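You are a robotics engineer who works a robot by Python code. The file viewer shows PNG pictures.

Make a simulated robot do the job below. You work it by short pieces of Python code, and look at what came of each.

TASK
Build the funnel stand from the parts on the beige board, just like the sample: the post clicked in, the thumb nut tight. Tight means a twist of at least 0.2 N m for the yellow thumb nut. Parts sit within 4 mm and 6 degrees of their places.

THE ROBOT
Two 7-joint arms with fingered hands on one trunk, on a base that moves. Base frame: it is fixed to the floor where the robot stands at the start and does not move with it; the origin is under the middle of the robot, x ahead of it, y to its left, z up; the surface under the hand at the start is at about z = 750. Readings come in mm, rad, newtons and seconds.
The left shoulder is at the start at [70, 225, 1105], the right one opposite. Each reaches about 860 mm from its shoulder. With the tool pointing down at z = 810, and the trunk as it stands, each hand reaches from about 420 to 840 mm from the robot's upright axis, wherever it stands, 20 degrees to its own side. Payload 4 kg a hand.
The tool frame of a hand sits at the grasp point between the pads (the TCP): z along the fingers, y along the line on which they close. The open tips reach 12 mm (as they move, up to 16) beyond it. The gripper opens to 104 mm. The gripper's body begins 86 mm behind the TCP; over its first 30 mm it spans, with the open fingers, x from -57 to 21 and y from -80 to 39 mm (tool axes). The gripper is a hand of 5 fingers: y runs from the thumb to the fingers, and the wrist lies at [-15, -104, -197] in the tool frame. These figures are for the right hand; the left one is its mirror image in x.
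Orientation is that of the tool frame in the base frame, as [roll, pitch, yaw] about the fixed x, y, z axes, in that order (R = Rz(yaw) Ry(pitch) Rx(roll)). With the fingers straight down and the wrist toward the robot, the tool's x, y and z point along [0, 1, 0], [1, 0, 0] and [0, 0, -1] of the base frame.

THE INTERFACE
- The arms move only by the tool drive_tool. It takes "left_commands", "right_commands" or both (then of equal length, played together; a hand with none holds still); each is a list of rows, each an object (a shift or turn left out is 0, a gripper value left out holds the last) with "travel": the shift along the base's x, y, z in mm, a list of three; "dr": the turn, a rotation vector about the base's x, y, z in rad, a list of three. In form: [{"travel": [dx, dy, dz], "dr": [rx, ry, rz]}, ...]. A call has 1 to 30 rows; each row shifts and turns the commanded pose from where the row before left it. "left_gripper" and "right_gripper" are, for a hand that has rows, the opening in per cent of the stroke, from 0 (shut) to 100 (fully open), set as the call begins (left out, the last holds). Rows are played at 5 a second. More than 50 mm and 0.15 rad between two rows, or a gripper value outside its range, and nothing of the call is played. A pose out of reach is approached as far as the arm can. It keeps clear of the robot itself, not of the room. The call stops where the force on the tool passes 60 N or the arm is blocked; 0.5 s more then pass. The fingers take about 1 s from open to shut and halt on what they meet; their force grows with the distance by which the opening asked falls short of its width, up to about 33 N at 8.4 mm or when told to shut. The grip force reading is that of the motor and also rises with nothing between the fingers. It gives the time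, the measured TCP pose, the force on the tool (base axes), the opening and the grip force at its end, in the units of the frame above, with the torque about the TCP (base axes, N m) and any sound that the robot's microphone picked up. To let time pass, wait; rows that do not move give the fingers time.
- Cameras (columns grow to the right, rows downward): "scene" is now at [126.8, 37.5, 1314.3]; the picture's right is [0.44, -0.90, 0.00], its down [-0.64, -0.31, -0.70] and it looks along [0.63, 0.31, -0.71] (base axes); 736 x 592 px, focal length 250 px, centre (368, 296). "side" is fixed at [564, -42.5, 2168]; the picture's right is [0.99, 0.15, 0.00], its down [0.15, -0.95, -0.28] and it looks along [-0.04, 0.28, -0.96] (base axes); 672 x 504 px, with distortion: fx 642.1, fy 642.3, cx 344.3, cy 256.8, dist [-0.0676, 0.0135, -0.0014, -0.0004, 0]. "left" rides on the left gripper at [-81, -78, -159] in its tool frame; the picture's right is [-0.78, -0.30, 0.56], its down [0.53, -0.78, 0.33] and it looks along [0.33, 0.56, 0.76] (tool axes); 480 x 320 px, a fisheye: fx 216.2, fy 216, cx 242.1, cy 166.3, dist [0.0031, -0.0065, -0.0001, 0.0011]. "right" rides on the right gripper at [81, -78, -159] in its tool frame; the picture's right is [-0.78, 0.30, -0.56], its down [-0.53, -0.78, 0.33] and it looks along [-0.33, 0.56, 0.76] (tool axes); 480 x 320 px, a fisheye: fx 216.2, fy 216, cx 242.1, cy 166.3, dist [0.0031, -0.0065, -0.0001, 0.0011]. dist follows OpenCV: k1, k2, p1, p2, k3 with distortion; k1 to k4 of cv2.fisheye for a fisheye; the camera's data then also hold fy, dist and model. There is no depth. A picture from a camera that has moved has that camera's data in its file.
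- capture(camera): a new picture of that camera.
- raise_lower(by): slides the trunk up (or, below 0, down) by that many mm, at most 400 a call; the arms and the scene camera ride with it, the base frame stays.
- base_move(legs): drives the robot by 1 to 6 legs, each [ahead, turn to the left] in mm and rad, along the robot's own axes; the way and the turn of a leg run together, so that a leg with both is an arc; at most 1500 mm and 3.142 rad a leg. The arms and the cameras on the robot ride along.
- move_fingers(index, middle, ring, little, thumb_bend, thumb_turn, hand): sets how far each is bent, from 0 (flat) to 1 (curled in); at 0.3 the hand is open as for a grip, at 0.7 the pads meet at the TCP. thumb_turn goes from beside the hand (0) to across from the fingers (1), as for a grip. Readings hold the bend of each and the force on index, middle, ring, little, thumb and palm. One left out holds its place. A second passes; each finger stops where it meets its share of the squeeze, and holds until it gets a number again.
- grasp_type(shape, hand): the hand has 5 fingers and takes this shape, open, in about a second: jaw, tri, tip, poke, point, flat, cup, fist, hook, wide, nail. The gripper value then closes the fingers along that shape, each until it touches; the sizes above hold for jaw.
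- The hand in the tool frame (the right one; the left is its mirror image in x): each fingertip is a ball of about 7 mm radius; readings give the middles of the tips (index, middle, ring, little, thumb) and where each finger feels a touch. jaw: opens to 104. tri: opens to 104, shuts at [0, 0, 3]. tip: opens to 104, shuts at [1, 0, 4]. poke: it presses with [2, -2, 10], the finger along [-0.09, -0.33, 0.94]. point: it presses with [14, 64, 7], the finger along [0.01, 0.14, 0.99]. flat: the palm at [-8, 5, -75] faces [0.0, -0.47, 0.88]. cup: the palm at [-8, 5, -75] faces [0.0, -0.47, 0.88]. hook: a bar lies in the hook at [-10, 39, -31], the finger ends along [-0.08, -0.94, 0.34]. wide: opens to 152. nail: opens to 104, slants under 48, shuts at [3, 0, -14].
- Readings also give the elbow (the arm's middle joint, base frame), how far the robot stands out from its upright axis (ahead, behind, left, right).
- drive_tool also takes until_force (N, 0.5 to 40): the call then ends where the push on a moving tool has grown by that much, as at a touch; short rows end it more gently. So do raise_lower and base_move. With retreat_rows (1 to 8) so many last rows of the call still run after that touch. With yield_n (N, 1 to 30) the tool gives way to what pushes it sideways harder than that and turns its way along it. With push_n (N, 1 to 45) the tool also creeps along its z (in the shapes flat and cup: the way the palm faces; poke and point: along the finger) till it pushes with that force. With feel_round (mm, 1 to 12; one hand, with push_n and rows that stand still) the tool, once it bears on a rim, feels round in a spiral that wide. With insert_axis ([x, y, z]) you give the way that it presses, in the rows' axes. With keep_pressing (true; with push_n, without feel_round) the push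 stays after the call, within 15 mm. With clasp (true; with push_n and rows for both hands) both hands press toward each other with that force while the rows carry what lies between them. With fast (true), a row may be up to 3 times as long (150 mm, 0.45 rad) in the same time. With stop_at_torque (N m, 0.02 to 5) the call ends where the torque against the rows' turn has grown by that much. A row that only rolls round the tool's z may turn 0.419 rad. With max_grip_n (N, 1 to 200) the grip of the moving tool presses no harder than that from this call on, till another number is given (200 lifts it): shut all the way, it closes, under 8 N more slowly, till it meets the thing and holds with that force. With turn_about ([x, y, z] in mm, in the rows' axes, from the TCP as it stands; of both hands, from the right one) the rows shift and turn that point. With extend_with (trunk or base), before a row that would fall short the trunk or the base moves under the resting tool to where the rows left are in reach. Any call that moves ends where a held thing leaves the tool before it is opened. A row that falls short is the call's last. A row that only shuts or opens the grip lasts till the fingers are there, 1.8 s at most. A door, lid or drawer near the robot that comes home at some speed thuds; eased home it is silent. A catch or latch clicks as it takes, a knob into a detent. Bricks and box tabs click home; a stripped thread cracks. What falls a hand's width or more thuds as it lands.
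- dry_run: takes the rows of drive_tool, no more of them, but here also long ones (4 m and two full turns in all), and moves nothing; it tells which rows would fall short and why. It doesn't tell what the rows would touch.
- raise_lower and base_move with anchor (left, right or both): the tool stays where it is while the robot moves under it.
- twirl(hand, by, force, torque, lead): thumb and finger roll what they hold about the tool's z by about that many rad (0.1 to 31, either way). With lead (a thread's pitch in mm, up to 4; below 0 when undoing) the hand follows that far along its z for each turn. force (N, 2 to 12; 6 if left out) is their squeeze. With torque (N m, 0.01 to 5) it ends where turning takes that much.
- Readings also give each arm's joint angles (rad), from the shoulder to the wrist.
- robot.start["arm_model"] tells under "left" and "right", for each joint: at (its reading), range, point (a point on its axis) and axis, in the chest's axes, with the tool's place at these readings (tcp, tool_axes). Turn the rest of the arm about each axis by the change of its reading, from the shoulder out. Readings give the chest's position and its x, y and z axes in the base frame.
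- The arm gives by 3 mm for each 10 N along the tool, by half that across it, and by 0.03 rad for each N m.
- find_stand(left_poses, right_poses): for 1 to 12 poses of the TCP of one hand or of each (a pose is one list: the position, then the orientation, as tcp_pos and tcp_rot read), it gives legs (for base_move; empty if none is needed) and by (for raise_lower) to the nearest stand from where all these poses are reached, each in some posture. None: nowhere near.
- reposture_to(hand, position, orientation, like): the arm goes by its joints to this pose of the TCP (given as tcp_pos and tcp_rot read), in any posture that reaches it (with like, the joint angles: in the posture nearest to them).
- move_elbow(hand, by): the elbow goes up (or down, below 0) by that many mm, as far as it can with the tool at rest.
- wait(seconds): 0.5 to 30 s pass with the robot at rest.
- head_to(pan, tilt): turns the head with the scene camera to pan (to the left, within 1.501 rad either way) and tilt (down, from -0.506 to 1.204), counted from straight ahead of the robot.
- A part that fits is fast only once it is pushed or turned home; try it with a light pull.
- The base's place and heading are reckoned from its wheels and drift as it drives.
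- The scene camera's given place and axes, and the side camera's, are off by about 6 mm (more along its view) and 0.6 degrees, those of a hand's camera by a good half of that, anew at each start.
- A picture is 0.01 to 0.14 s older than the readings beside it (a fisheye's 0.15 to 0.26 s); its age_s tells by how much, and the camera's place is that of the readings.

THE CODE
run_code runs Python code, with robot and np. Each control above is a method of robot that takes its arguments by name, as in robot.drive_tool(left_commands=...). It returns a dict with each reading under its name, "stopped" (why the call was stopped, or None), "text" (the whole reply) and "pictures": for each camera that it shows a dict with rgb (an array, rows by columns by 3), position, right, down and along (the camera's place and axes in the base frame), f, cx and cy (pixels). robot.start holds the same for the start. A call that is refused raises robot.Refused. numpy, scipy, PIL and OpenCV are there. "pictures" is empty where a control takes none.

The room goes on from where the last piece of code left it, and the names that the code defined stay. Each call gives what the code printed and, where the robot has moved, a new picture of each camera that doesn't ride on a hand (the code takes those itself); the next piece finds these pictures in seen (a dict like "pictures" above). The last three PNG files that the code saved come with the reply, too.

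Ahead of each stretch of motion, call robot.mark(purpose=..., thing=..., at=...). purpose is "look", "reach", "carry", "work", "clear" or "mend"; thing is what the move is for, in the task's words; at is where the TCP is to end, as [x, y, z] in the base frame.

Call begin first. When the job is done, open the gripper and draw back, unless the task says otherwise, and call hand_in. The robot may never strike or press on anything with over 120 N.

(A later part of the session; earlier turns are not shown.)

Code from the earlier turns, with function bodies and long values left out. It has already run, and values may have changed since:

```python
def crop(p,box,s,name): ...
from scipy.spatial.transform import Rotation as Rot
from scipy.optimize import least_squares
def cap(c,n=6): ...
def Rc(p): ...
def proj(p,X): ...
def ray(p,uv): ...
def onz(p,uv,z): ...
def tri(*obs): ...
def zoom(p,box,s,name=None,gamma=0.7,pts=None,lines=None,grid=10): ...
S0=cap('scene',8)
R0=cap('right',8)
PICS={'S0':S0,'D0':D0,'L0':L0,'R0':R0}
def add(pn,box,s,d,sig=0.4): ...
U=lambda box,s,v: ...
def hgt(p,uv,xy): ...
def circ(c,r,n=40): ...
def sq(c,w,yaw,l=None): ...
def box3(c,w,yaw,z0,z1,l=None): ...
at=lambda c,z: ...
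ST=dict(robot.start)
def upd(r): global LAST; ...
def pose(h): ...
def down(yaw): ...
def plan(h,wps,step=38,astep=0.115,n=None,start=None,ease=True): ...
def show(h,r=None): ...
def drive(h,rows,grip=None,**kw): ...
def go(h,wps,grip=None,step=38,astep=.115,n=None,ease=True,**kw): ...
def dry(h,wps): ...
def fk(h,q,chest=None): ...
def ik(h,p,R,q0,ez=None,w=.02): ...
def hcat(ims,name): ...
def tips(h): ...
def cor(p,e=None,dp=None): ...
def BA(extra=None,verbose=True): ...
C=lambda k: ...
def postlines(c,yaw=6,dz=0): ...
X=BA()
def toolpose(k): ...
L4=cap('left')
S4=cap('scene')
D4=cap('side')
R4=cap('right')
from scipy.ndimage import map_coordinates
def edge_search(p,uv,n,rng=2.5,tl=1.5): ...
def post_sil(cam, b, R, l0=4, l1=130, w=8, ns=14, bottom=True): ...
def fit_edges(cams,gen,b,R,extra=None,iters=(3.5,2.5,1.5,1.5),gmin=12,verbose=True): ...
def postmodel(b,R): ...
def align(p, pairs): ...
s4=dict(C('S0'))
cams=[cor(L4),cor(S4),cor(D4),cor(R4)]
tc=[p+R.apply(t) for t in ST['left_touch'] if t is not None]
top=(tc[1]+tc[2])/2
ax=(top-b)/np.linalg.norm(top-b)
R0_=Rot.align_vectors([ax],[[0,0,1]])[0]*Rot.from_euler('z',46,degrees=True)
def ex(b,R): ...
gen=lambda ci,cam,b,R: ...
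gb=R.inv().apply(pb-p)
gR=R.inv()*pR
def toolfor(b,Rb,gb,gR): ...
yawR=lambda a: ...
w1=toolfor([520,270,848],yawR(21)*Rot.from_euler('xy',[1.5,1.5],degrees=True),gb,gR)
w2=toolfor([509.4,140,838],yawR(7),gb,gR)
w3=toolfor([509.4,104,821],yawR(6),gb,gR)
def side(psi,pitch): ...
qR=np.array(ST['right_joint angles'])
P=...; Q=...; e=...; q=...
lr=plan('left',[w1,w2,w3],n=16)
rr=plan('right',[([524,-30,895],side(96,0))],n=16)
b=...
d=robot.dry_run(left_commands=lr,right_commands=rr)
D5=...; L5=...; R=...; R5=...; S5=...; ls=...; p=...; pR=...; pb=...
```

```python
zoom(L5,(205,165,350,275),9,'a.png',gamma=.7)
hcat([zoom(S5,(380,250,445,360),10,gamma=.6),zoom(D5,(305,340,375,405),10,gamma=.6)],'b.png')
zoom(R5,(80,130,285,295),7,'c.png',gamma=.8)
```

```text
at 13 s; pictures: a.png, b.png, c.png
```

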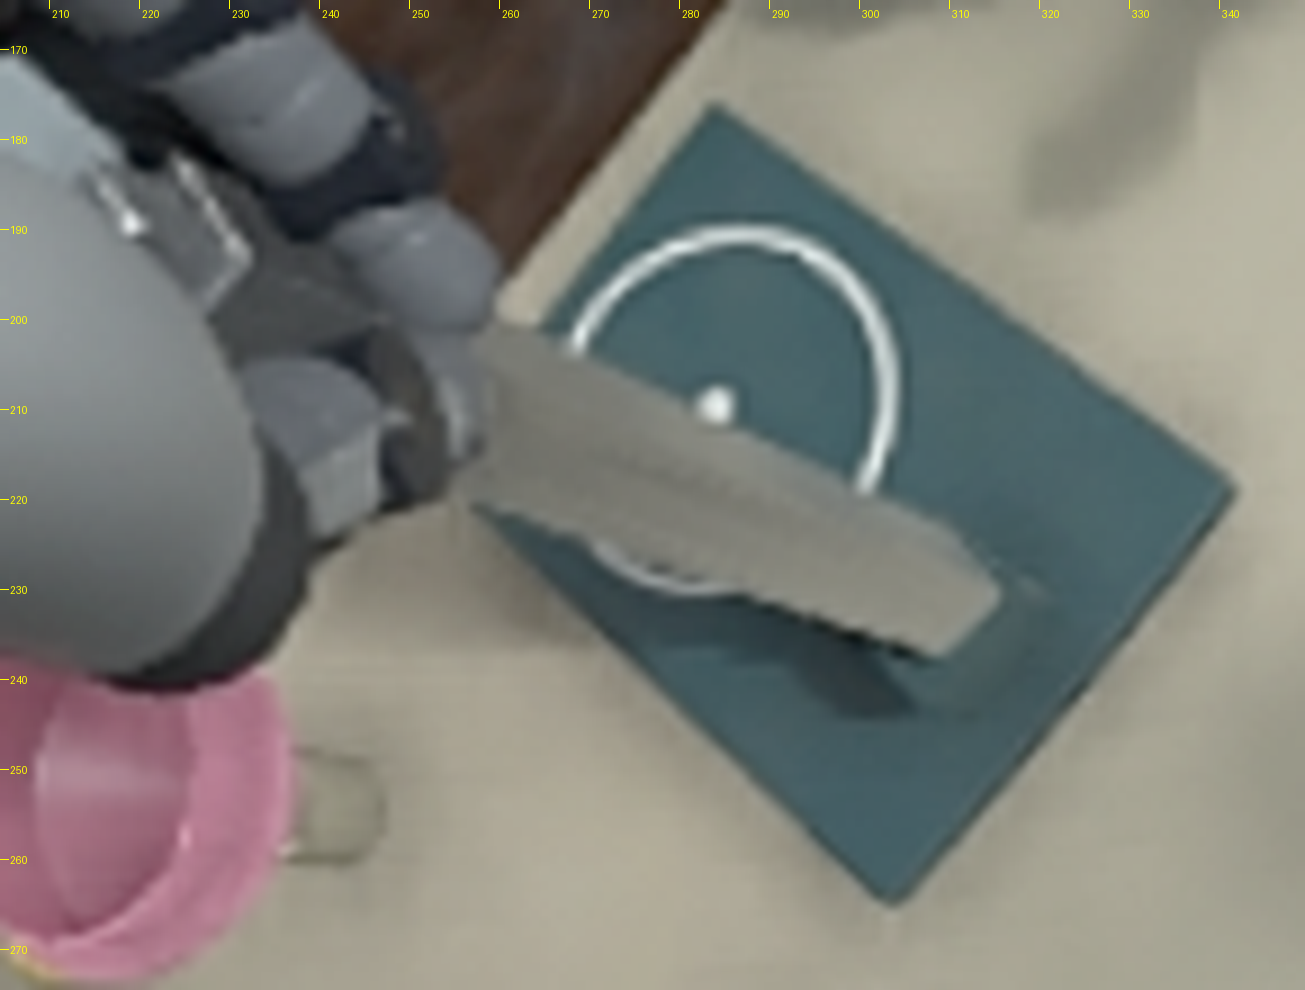

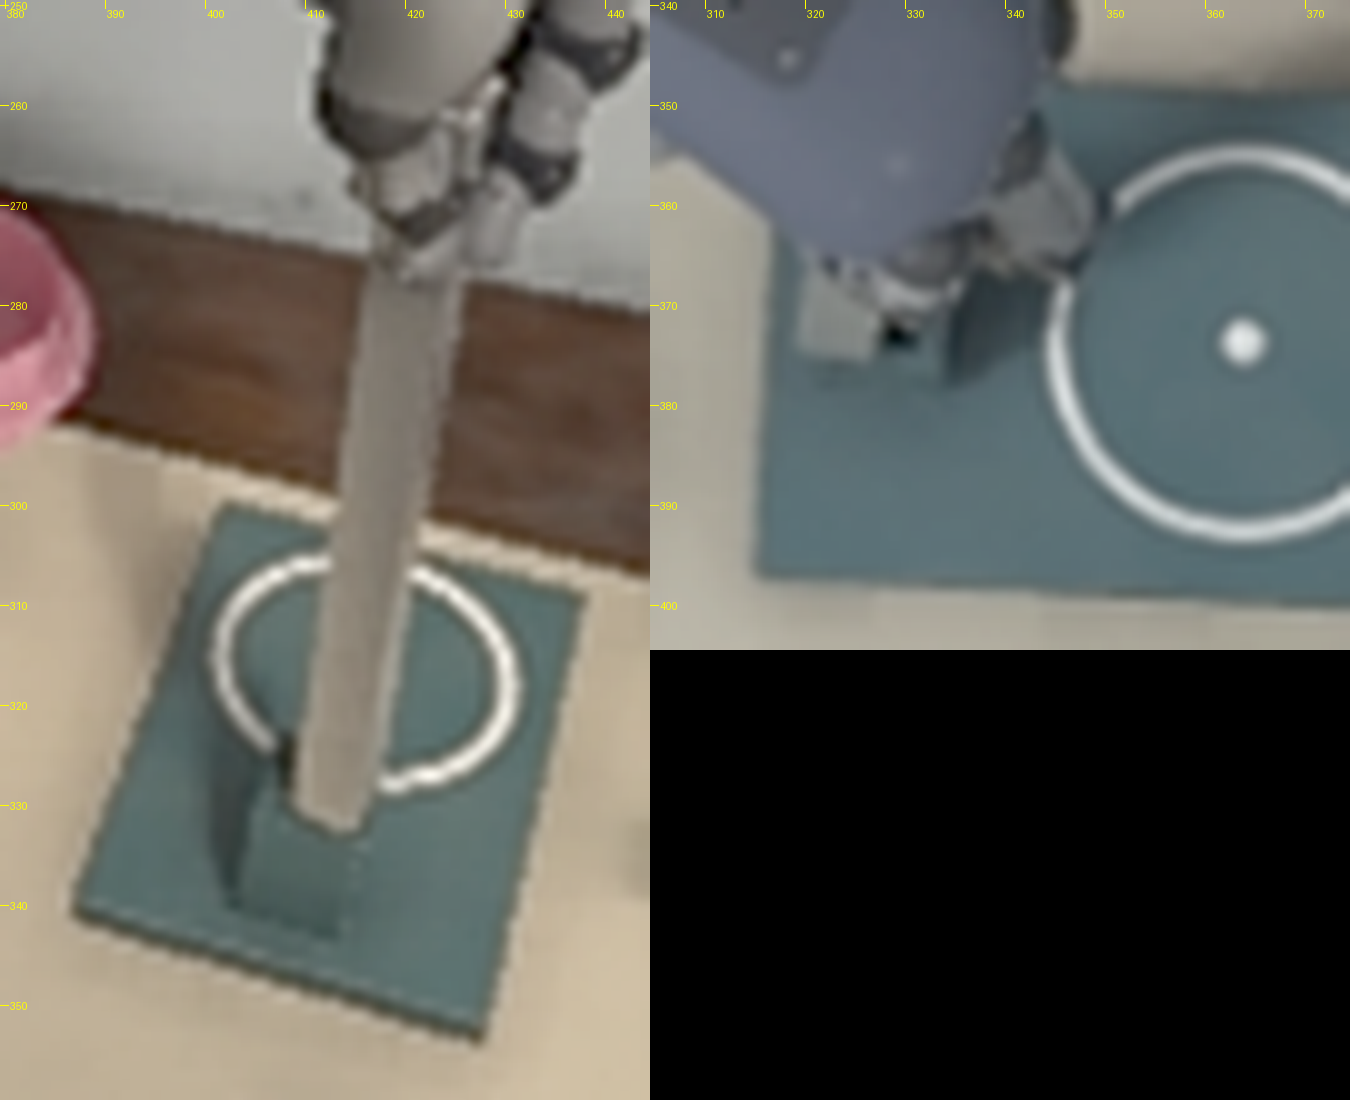

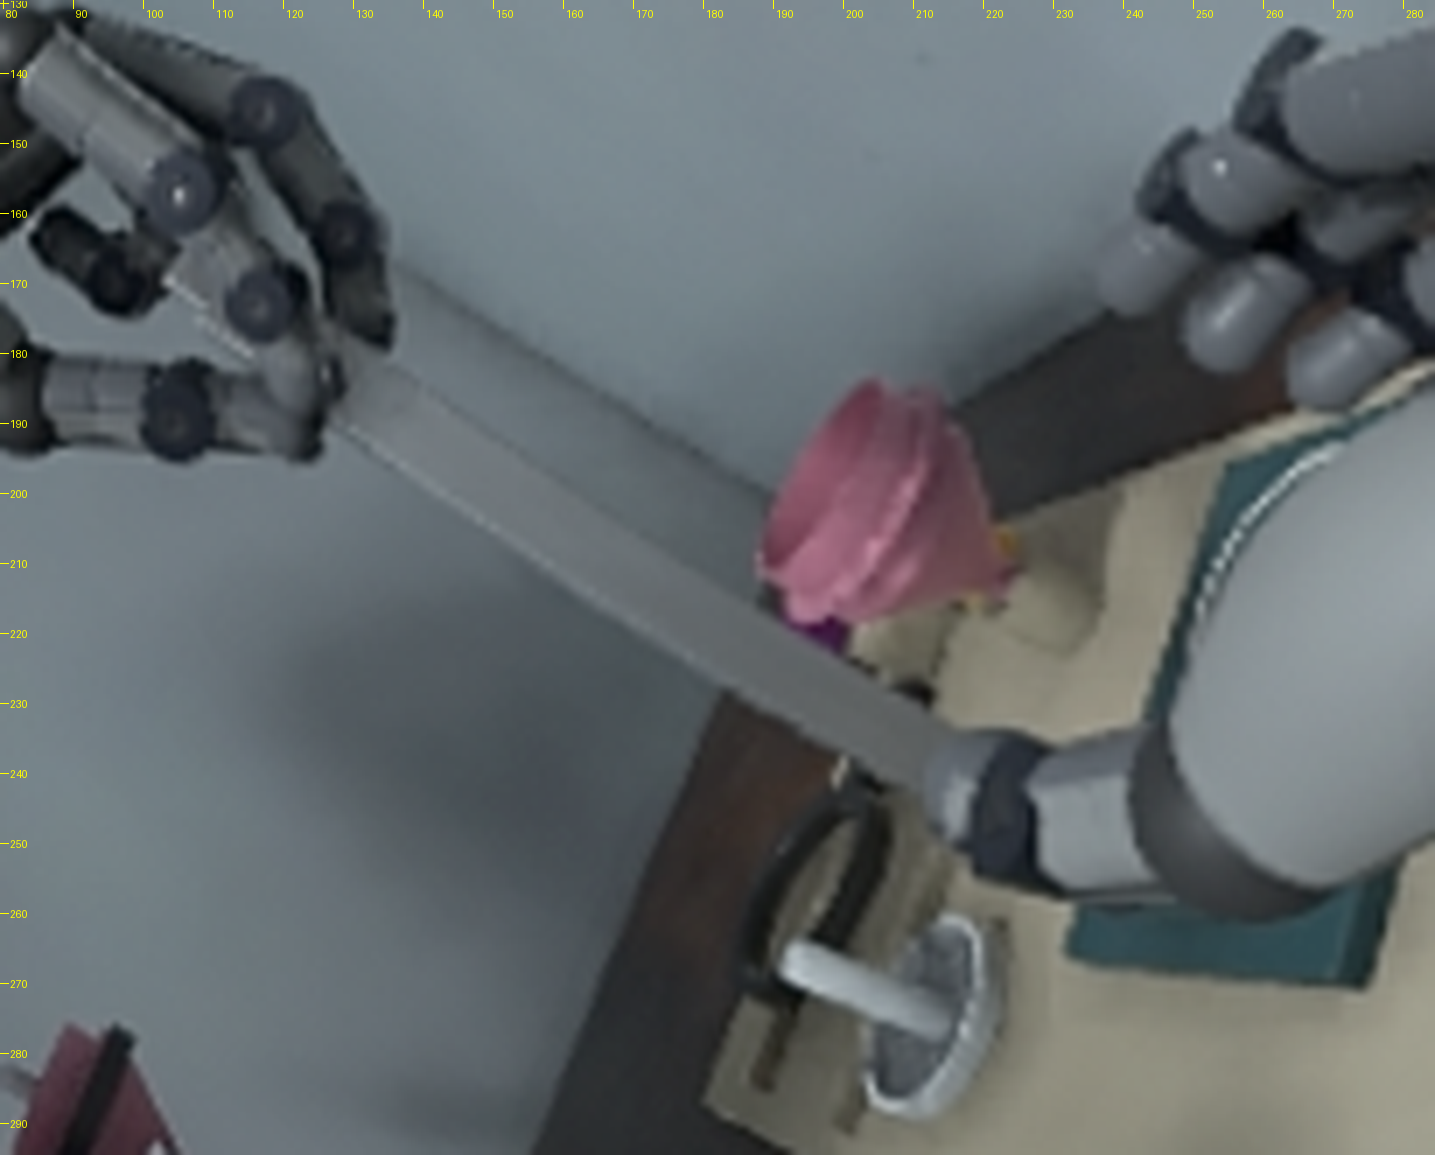

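```python
PICS.update(L5=L5,R5=R5,S5=S5,D5=D5)
add('L5',(205,165),9,dict(dot=(716,406),bFR=(714,101),bNR=(1238,489),bNL=(893,905)))
add('L5',(0,0),3,dict(BFR=(925,406),BNR=(1235,594),BFL=(568,848),sv=(839,908),rh=(656,888)),sig=.7)
add('S5',(380,250),10,dict(bFL=(222,500),bFR=(587,594),bNL=(72,907),bNR=(484,1033)))
add('R5',(80,130),7,dict(sv=(793,962),bFL=(1228,465),BNL=(702,1100)),sig=.6)
X=BA()
cams=[C('L5'),C('S5'),C('R5'),C('D5')]
p,R=pose('left');tc=[p+R.apply(t) for t in ST['left_touch'] if t is not None]
def ex(b,R):
    q=R.inv().apply(np.array(tc)-b);return [(q[1,0]+q[2,0])/2]
def gen(ci,cam,b,R):
    if ci==0: return post_sil(cam,b,R,l1=125)
    if ci==1: return post_sil(cam,b,R,l1=150)
    if ci==2: return post_sil(cam,b,R,l0=25,l1=150,bottom=False)
    return [(np.array([-8,y,0.]),np.array([0,1.,0])) for y in(-4,0,4)]+[(np.array([x,-8,0.]),np.array([1.,0,0])) for x in(-4,0,4)]
b0=np.array([500,102,821.]);ax=(tc[1]+tc[2])/2-b0;R0_=Rot.align_vectors([ax/np.linalg.norm(ax)],[[0,0,1]])[0]*yawR(6)
pb,pR=fit_edges(cams,gen,b0,R0_,ex,iters=(2.5,2,1.5,1.5),gmin=8)
print(pR.inv().apply(np.array(tc)-pb))
ls=postmodel(pb,pR)+box3(X['sock'],27,6,766,X['sock'][2])+[sq(X['sock'],17,6)]
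zoom(cams[0],(205,165,350,275),9,'a.png',gamma=.7,lines=ls)
hcat([zoom(cams[1],(380,250,445,360),10,gamma=.6,lines=ls),zoom(cams[3],(305,340,375,405),10,gamma=.6,lines=ls)],'b.png')
zoom(cams[2],(80,130,285,295),7,'c.png',gamma=.8,lines=ls)
```

```text
big L1 bNR [-0.06  0.84]
  kn L1 [ 1.66 -0.14]
  kn L1 [ 1.42 -0.01]
  kn L1 [-1.36  0.53]
  kn D1 [-0.98 -0.08]
  kn D1 [-0.08 -0.53]
  kn L2 [-0.91 -1.45]
scene [-1.91  1.71  0.3 ] [-0.68  0.11 -0.06]
side [-0.17  0.    3.11] [0.09 0.22 0.2 ]
left [-1.75  2.32 -1.22] [-0.66  0.11  0.02]
right [ 1.57  1.28 -3.79] [-0.27 -0.04 -0.02]
S0 [-0.09  0.11  0.  ] [-0.04 -0.    0.01]
L0 [-0.09  0.12  0.  ] [-0.   -0.02  0.08]
R0 [ 0.06  0.15 -0.07] [-0.03 -0.02 -0.  ]
L1 [ 0.93  1.2  -0.54] [-0.02  0.28 -0.27]
L2 [-0.86 -0.38  0.11] [-0.03 -0.07  0.01]
L3 [0. 0. 0.] [ 0.  0. -0.]
L4 [-0.  0. -0.] [0. 0. 0.]
L5 [-0.15  0.04  0.28] [-0.01 -0.01  0.01]
R5 [ 0.04 -0.07  0.01] [0.   0.01 0.  ]
S5 [ 0.05 -0.07 -0.  ] [ 0.02  0.01 -0.01]
BFL [631.5  418.31 755.15]
BFR [676.25 -41.97 755.19]
BNL [371.55 393.05 755.22]
BNR [415.33 -66.01 755.2 ]
bFL [632.57 171.44 766.68]
bFR [644.72  63.24 766.61]
bNL [479.36 155.26 766.42]
bNR [489.97  47.61 766.59]
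dot [588.12 112.07 766.66]
fun [587.65 248.02 857.48]
nut [610.74 323.02 776.1 ]
psh [572.95 352.14 964.7 ]
rc [469.79 341.11 772.58]
rh [547.56 349.02 768.79]
sdot [227.81 470.16 763.15]
sock [508.8  103.75 810.95]
stud [580.38 360.87 987.65]
sv [448.19 216.92 813.38]
wf [254.32 268.96 949.42]
fit [501.95  98.14 820.51] [-3.19  2.68 -4.66] n [31, 32, 27, 6] rms 0.3701486176210499 sd [0.31 0.21 1.23 0.29 0.43 1.74]
[[ -4.57  -7.59 178.38]
 [  9.1   -0.88 177.22]
 [ -7.61  -4.4  177.85]]
at 13 s; pictures: a.png, b.png, c.png
```

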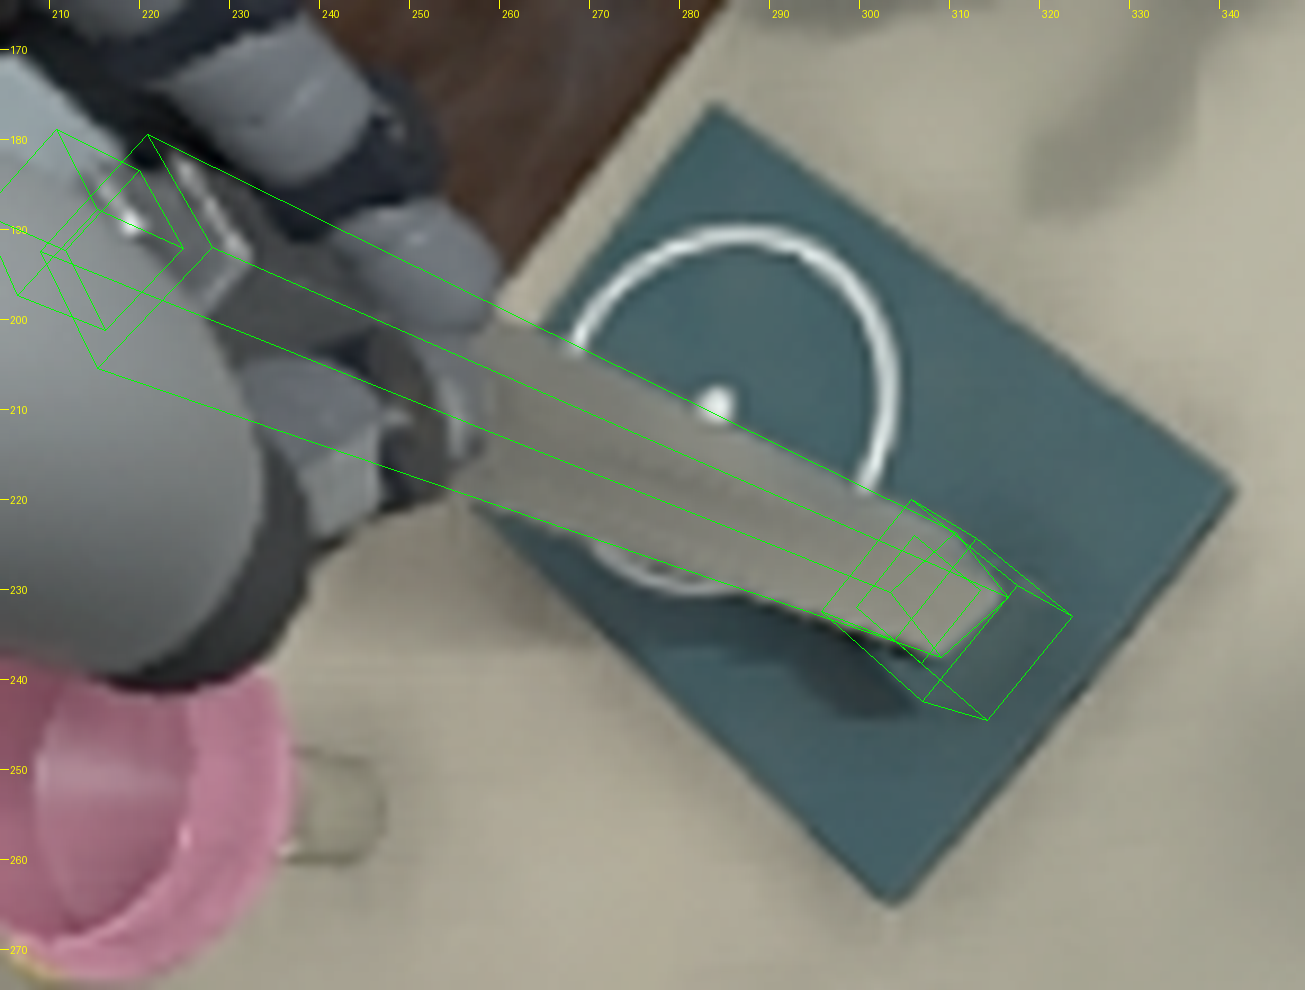

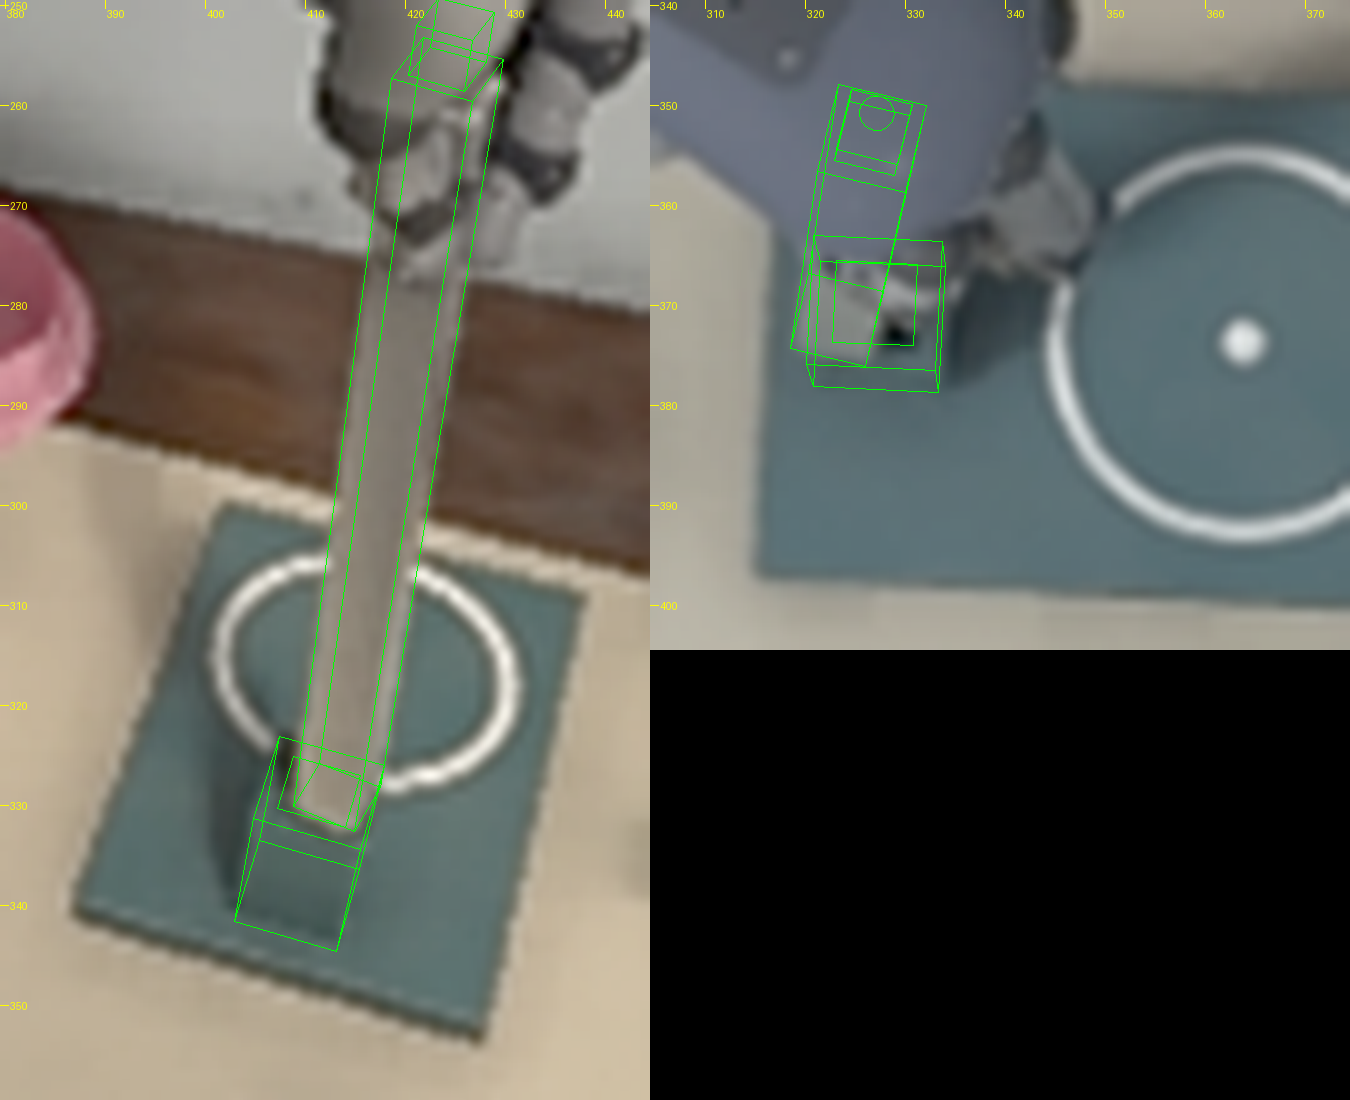

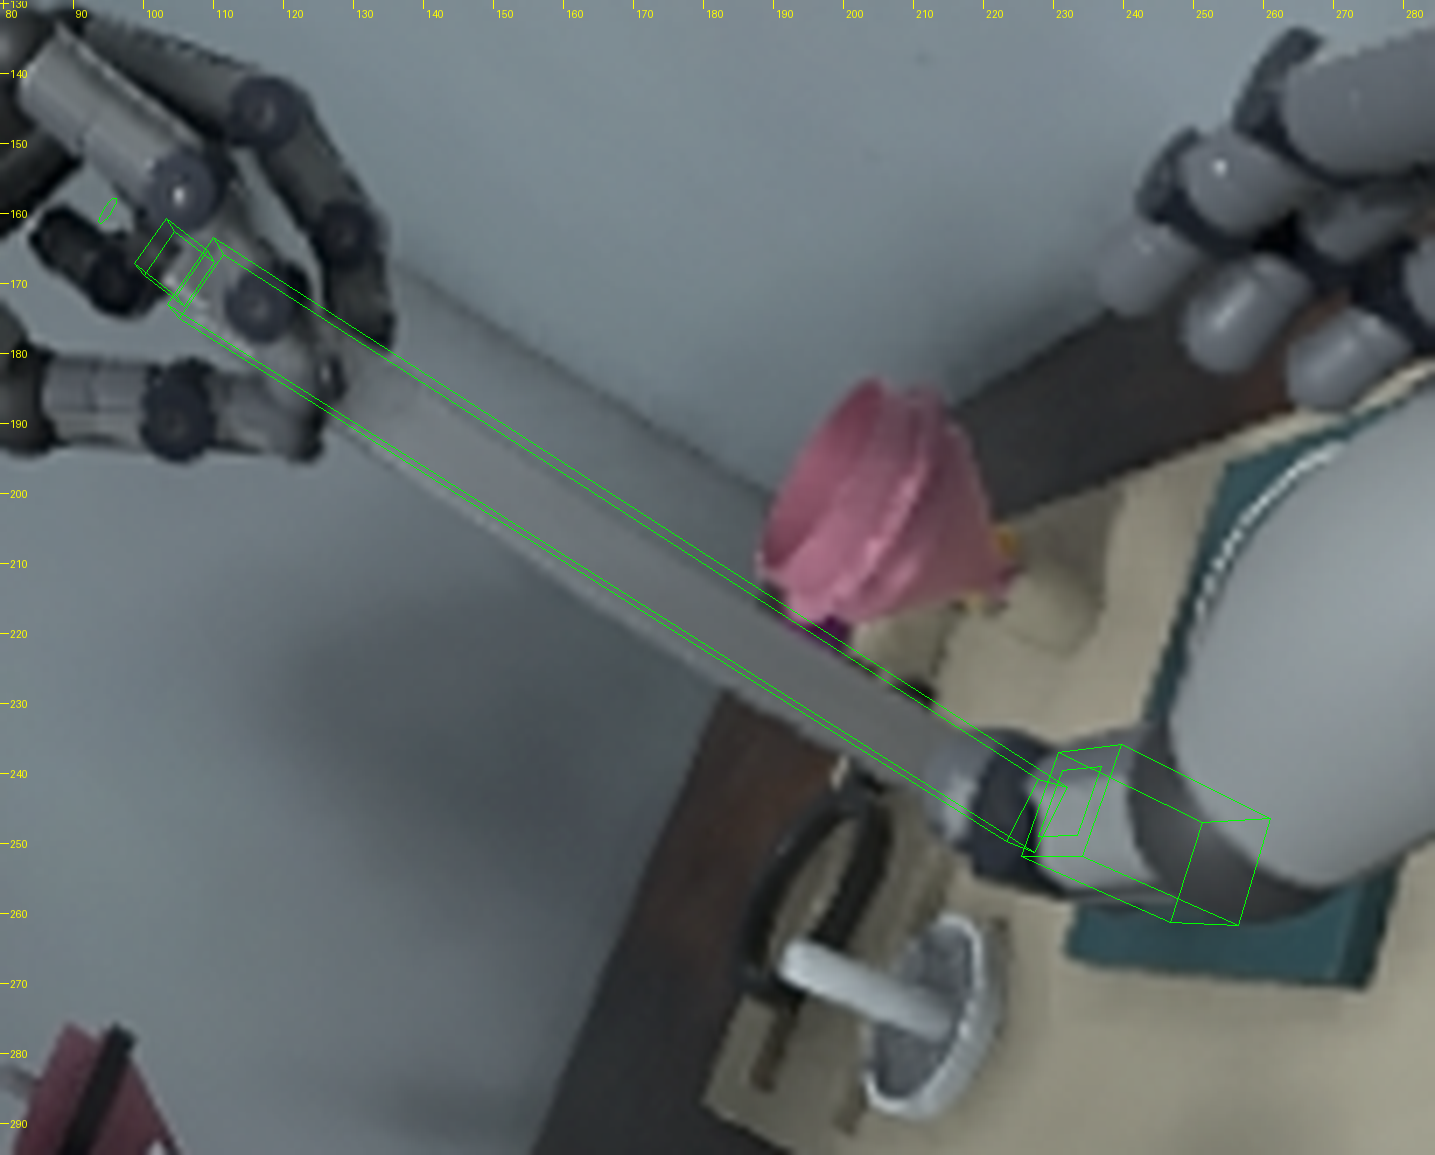

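```python
def sub(l,n=8):
    l=np.array(l);return np.vstack([np.linspace(l[i],l[i+1],n) for i in range(len(l)-1)])
def postmodel(b,R): return [b+R.apply(sub(l)) for l in box3([0,0],16,0,0,203)+box3([0,0],11,0,203,214)+[circ([0,0,226],3)]]
p,R=pose('left');gb=R.inv().apply(pb-p);gR=R.inv()*(yawR(1.0)*pR)
w=toolfor([508.8,103.75,817],yawR(5.9),gb,gR);print(w[0],np.degrees(w[1].as_euler('xyz')))
go('left',[w],n=5)
print(ST['left_fingertips'],ST['left_touch'])
def basepairs(cam,names=('bFL','bFR','bNL','bNR')):
    pass
def base_gen(ci,cam,b,R):
    # top edges of base plate (local: origin at socket centre on plate top) and white circle not used
    out=[]
    o=R.inv().apply(cam['position']-b)
    x0,x1,w=BX0,BX1,BW
    for x in np.linspace(x0+8,x1-8,10):
        for s in(1,-1): out.append((np.array([x,s*w,0 if o[1]*s<w else -BT]),np.array([1.,0,0])))
    for y in np.linspace(-w+8,w-8,8):
        out.append((np.array([x1,y,0 if o[0]<x1 else -BT]),np.array([0,1.,0])))
        out.append((np.array([x0,y,0 if o[0]>x0 else -BT]),np.array([0,1.,0])))
    return out
def measure_post():
    global cams,pb,pR,tc
    p,R=pose('left');pb,pR=p+R.apply(gb),R*gR
    tc=[p+R.apply(t) for t in ST['left_touch'] if t is not None]
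    L=cap('left');S=cap('scene');D=cap('side');Rr=cap('right')
    cs=[cor(L)]
    for new,old in((S,'S5'),(Rr,'R5'),(D,'D5')):
        c=dict(C(old));c['rgb']=new['rgb'];c.pop('_f',None);cs.append(c);print(new['position']-PICS[old]['position'],end=' ')
    cams=cs
    pb,pR=fit_edges(cams,gen,pb,pR,None,iters=(3,2,1.5,1.5),gmin=8)
    ls=postmodel(pb,pR)+box3(X['sock'],27,6,766,X['sock'][2])+[sq(X['sock'],17,6)]
    pts=[X[k] for k in('dot','bFL','bFR','bNL','bNR')]
    zoom(cams[0],(205,165,350,275),9,'a.png',gamma=.7,lines=ls,pts=pts)
    hcat([zoom(cams[1],(380,250,445,360),10,gamma=.6,lines=ls,pts=pts),zoom(cams[3],(305,340,375,405),10,gamma=.6,lines=ls,pts=pts)],'b.png')
    zoom(cams[2],(80,130,285,295),7,'c.png',gamma=.8,lines=ls,pts=pts)
measure_post()
```

```text
[505.41  97.38 997.05] [174.01  -1.96  80.25]
left t 14.7 pos [505.8  98.2 997. ] rpy [ -5.76  -2.29 -10.3 ] F [0.0, -0.1, -1.8] T [-0.01, 0.02, 0.01] w 4.8 gf 32.9 ff [1.9, 28.9, 0.0, 0.1, 29.6, 0.1] elbow [311.1, 427.0, 1208.9] stopped None
    left joints allow a turn about the tool's z of [3.84, -2.443]
[[-6.6, 0.9, 1.9], [8.1, 14.2, 5.0], [24.7, -3.4, -65.1], [37.1, -6.3, -71.1], [0.4, -8.4, 2.2]] [[-1.3, 0.2, 1.9], [7.8, 10.5, 4.1], None, None, [2.2, -3.7, 1.6]]
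[ 0.  -0.1 -0.6] [ 0.1 -0.1  0.3] [0. 0. 0.] fit [509.96 105.3  815.55] [0.12 0.92 1.  ] n [32, 30, 24, 3] rms 0.40670274197448725 sd [0.5  0.33 1.33 0.35 0.55 2.22]
at 15 s; pictures: scene, side, a.png, b.png, c.png
```

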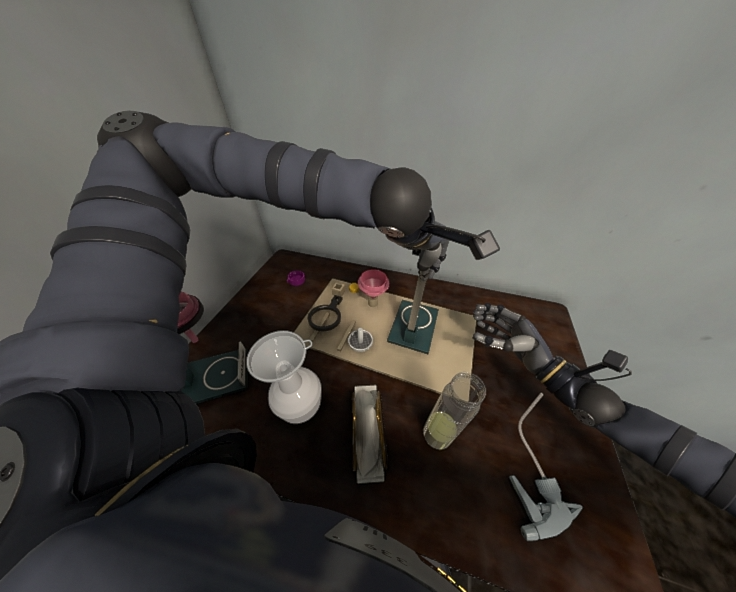

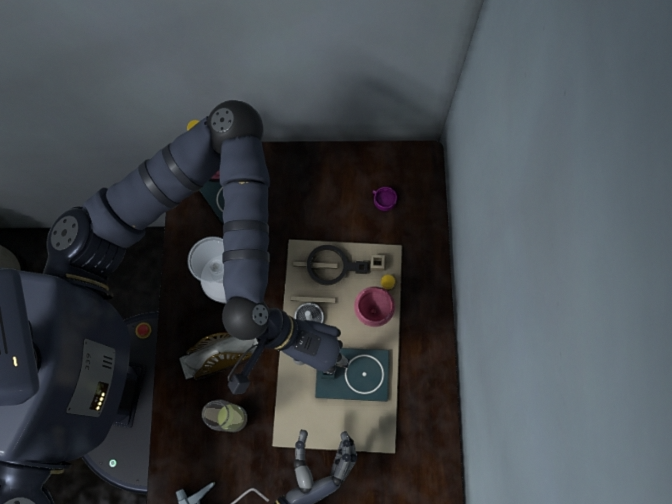

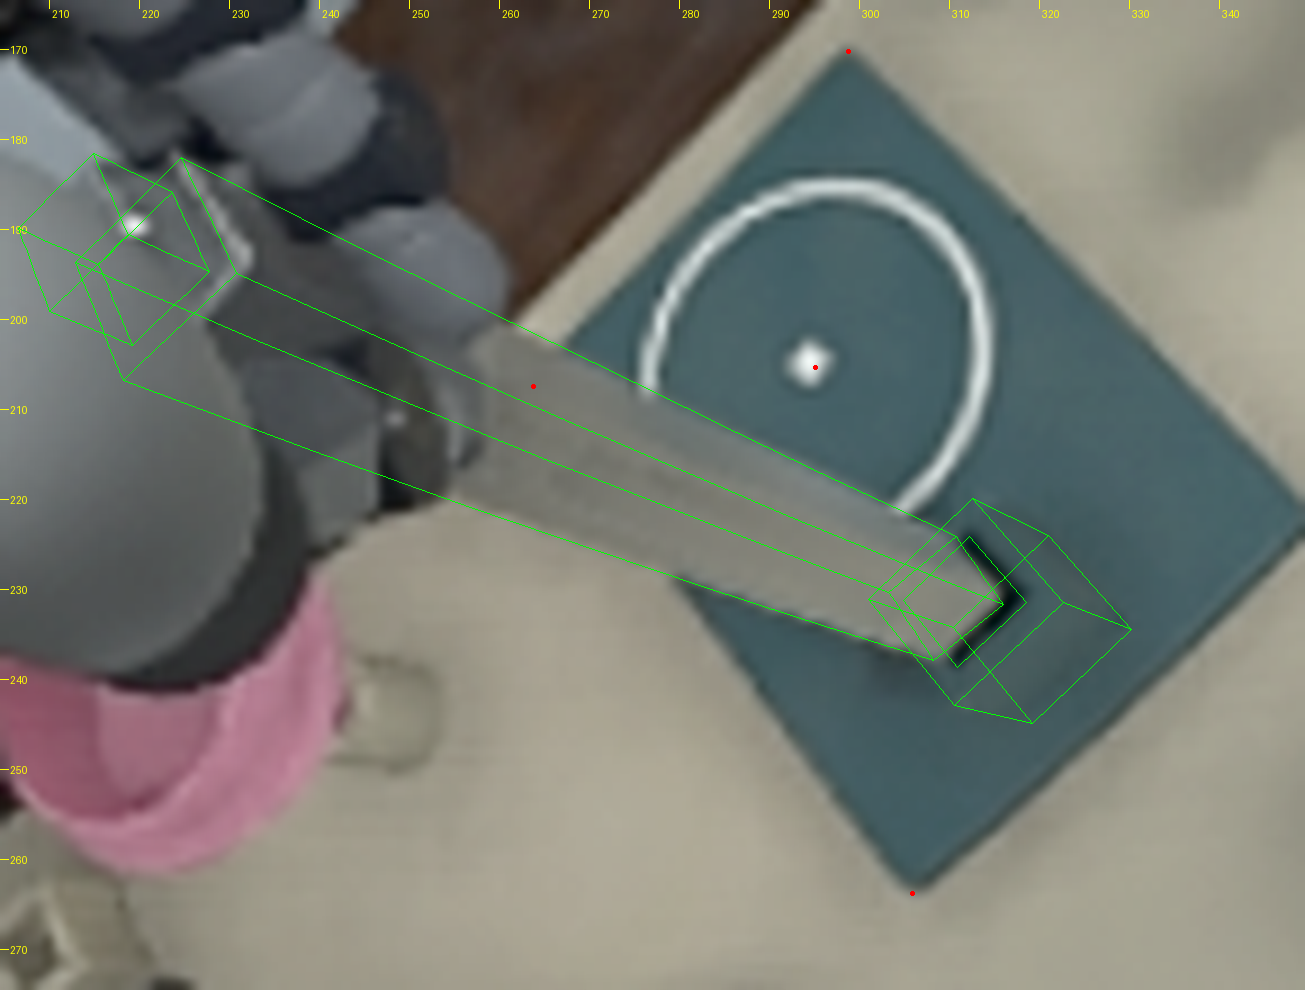

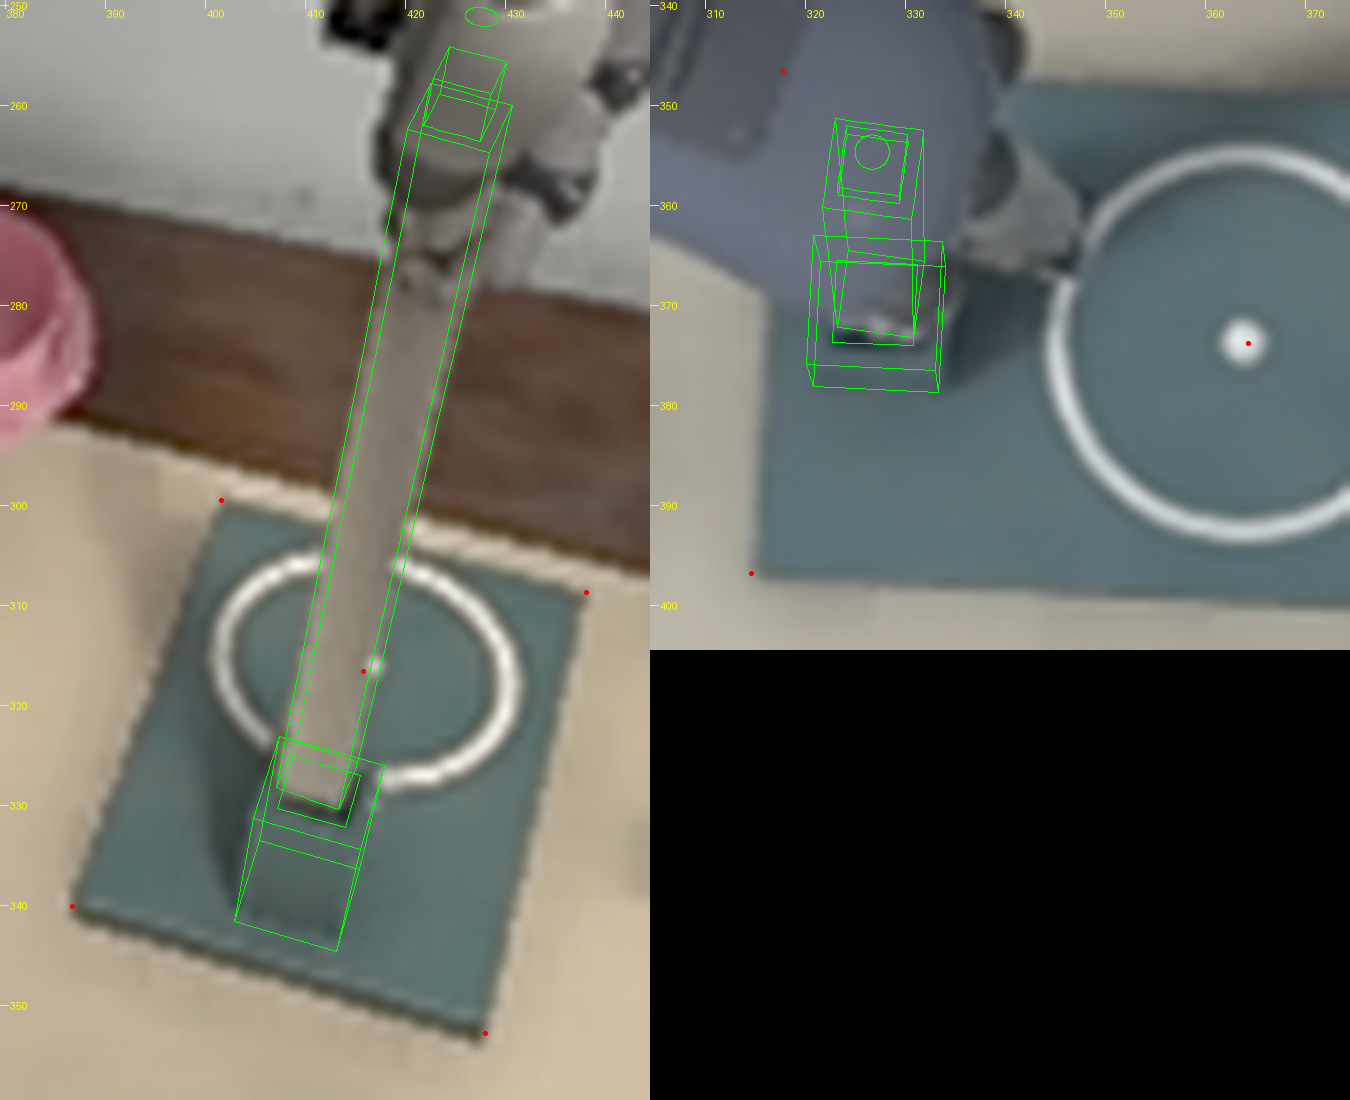

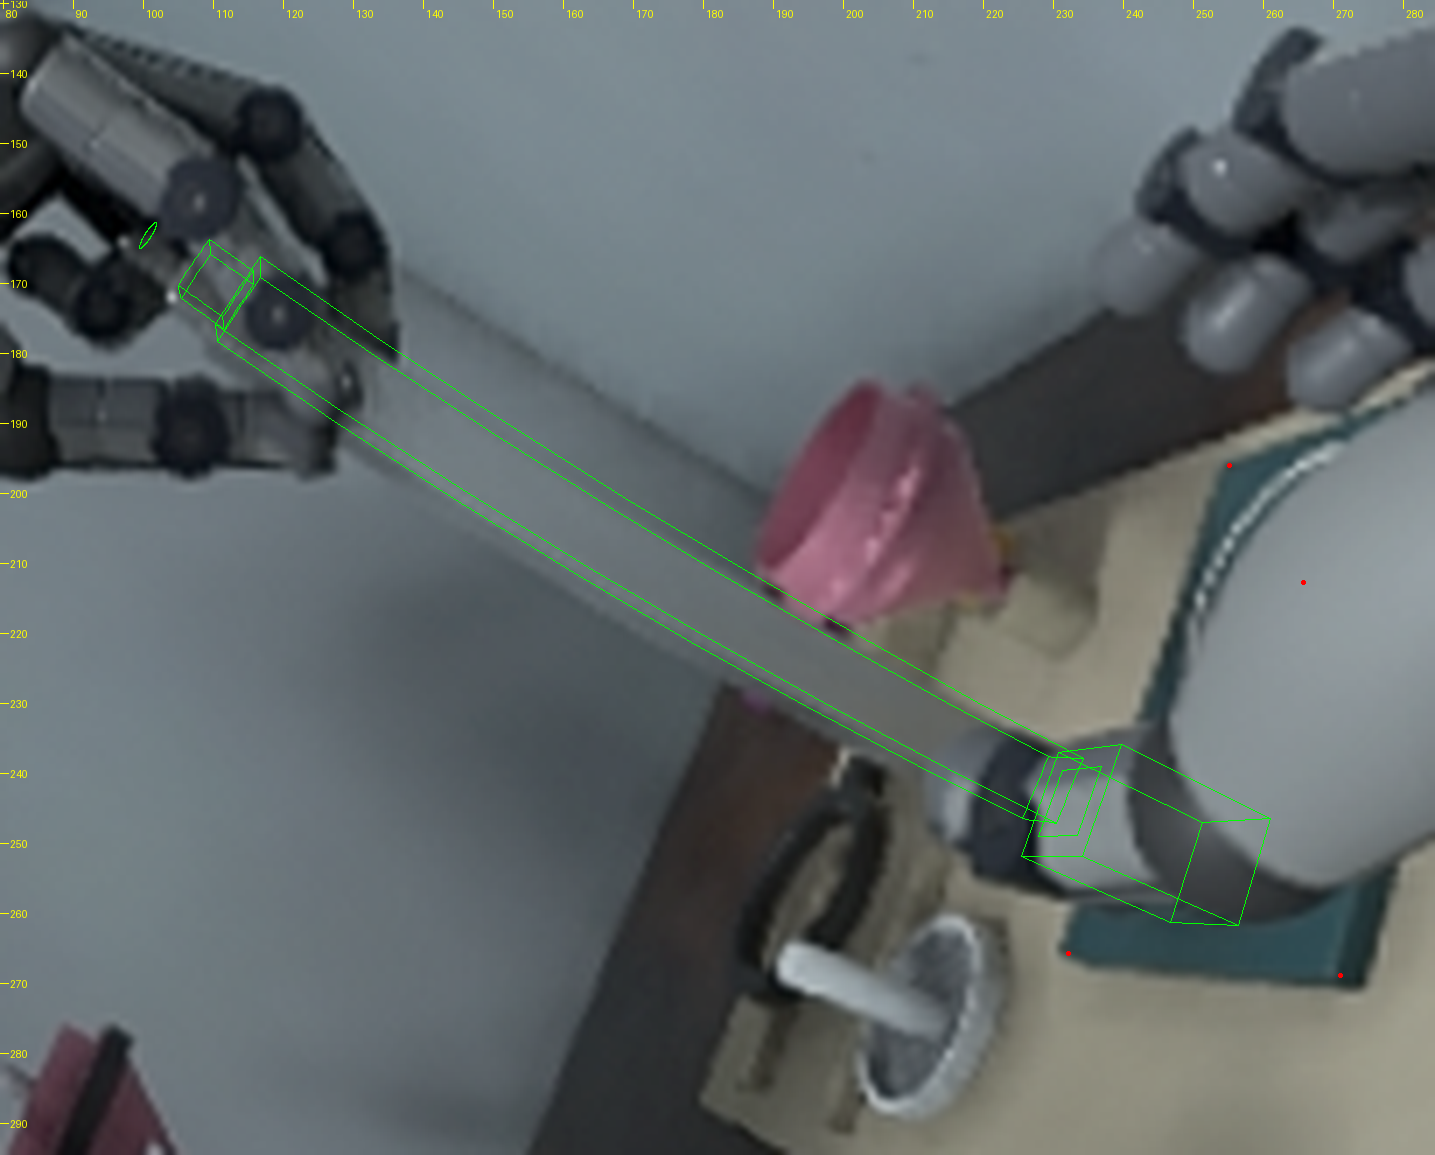

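```python
L6=dict(cams[0]);raw=cap('left');bx=(205,165)
zoom(raw,(270,160,370,275),9,'b.png',gamma=.7)
c0=align(raw,[('dot',U(bx,9,(809,363))),('bFR',U(bx,9,(849,45))),('bNL',U(bx,9,(915,891)))])
cams[0]=c0
for x0 in (507,510):
    pb2,pR2=fit_edges(cams,gen,np.array([x0,104.5,817.]),yawR(3),None,iters=(2,1.5,1.5),gmin=5)
    print(pR2.inv().apply(np.array(tc)-pb2))
pb2,pR2=fit_edges(cams,gen,np.array([507,104.5,817.]),yawR(3),None,iters=(2,1.5,1.5),gmin=5)
ls=postmodel(pb2,pR2)+[sq(X['sock'],17,6)]
hcat([zoom(cams[0],(280,205,335,255),12,gamma=.7,lines=ls),zoom(cams[1],(395,300,430,350),12,gamma=.6,lines=ls)],'a.png')
zoom(cams[2],(80,130,285,295),7,'c.png',gamma=.8,lines=ls)
```

```text
align [0.03 0.35 0.17] [-0.07  0.01  0.04] 0.7117049636153752
fit [508.33 104.99 818.42] [0.46 0.1  5.26] n [32, 30, 26, 4] rms 0.3902419602937783 sd [0.53 0.34 1.38 0.38 0.59 2.19]
[[ -3.4   -6.39 176.72]
 [  9.13  -0.4  175.9 ]
 [ -6.23  -1.96 176.72]]
fit [508.69 105.27 817.46] [0.27 0.78 1.72] n [32, 30, 28, 4] rms 0.49939940150290724 sd [0.56 0.34 1.38 0.39 0.75 2.27]
[[ -5.4   -7.44 177.6 ]
 [  6.76  -0.68 176.94]
 [ -8.49  -3.2  177.58]]
fit [508.33 104.99 818.42] [0.46 0.1  5.26] n [32, 30, 26, 4] rms 0.3902419602937783 sd [0.53 0.34 1.38 0.38 0.59 2.19]
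at 15 s; pictures: b.png, a.png, c.png
```

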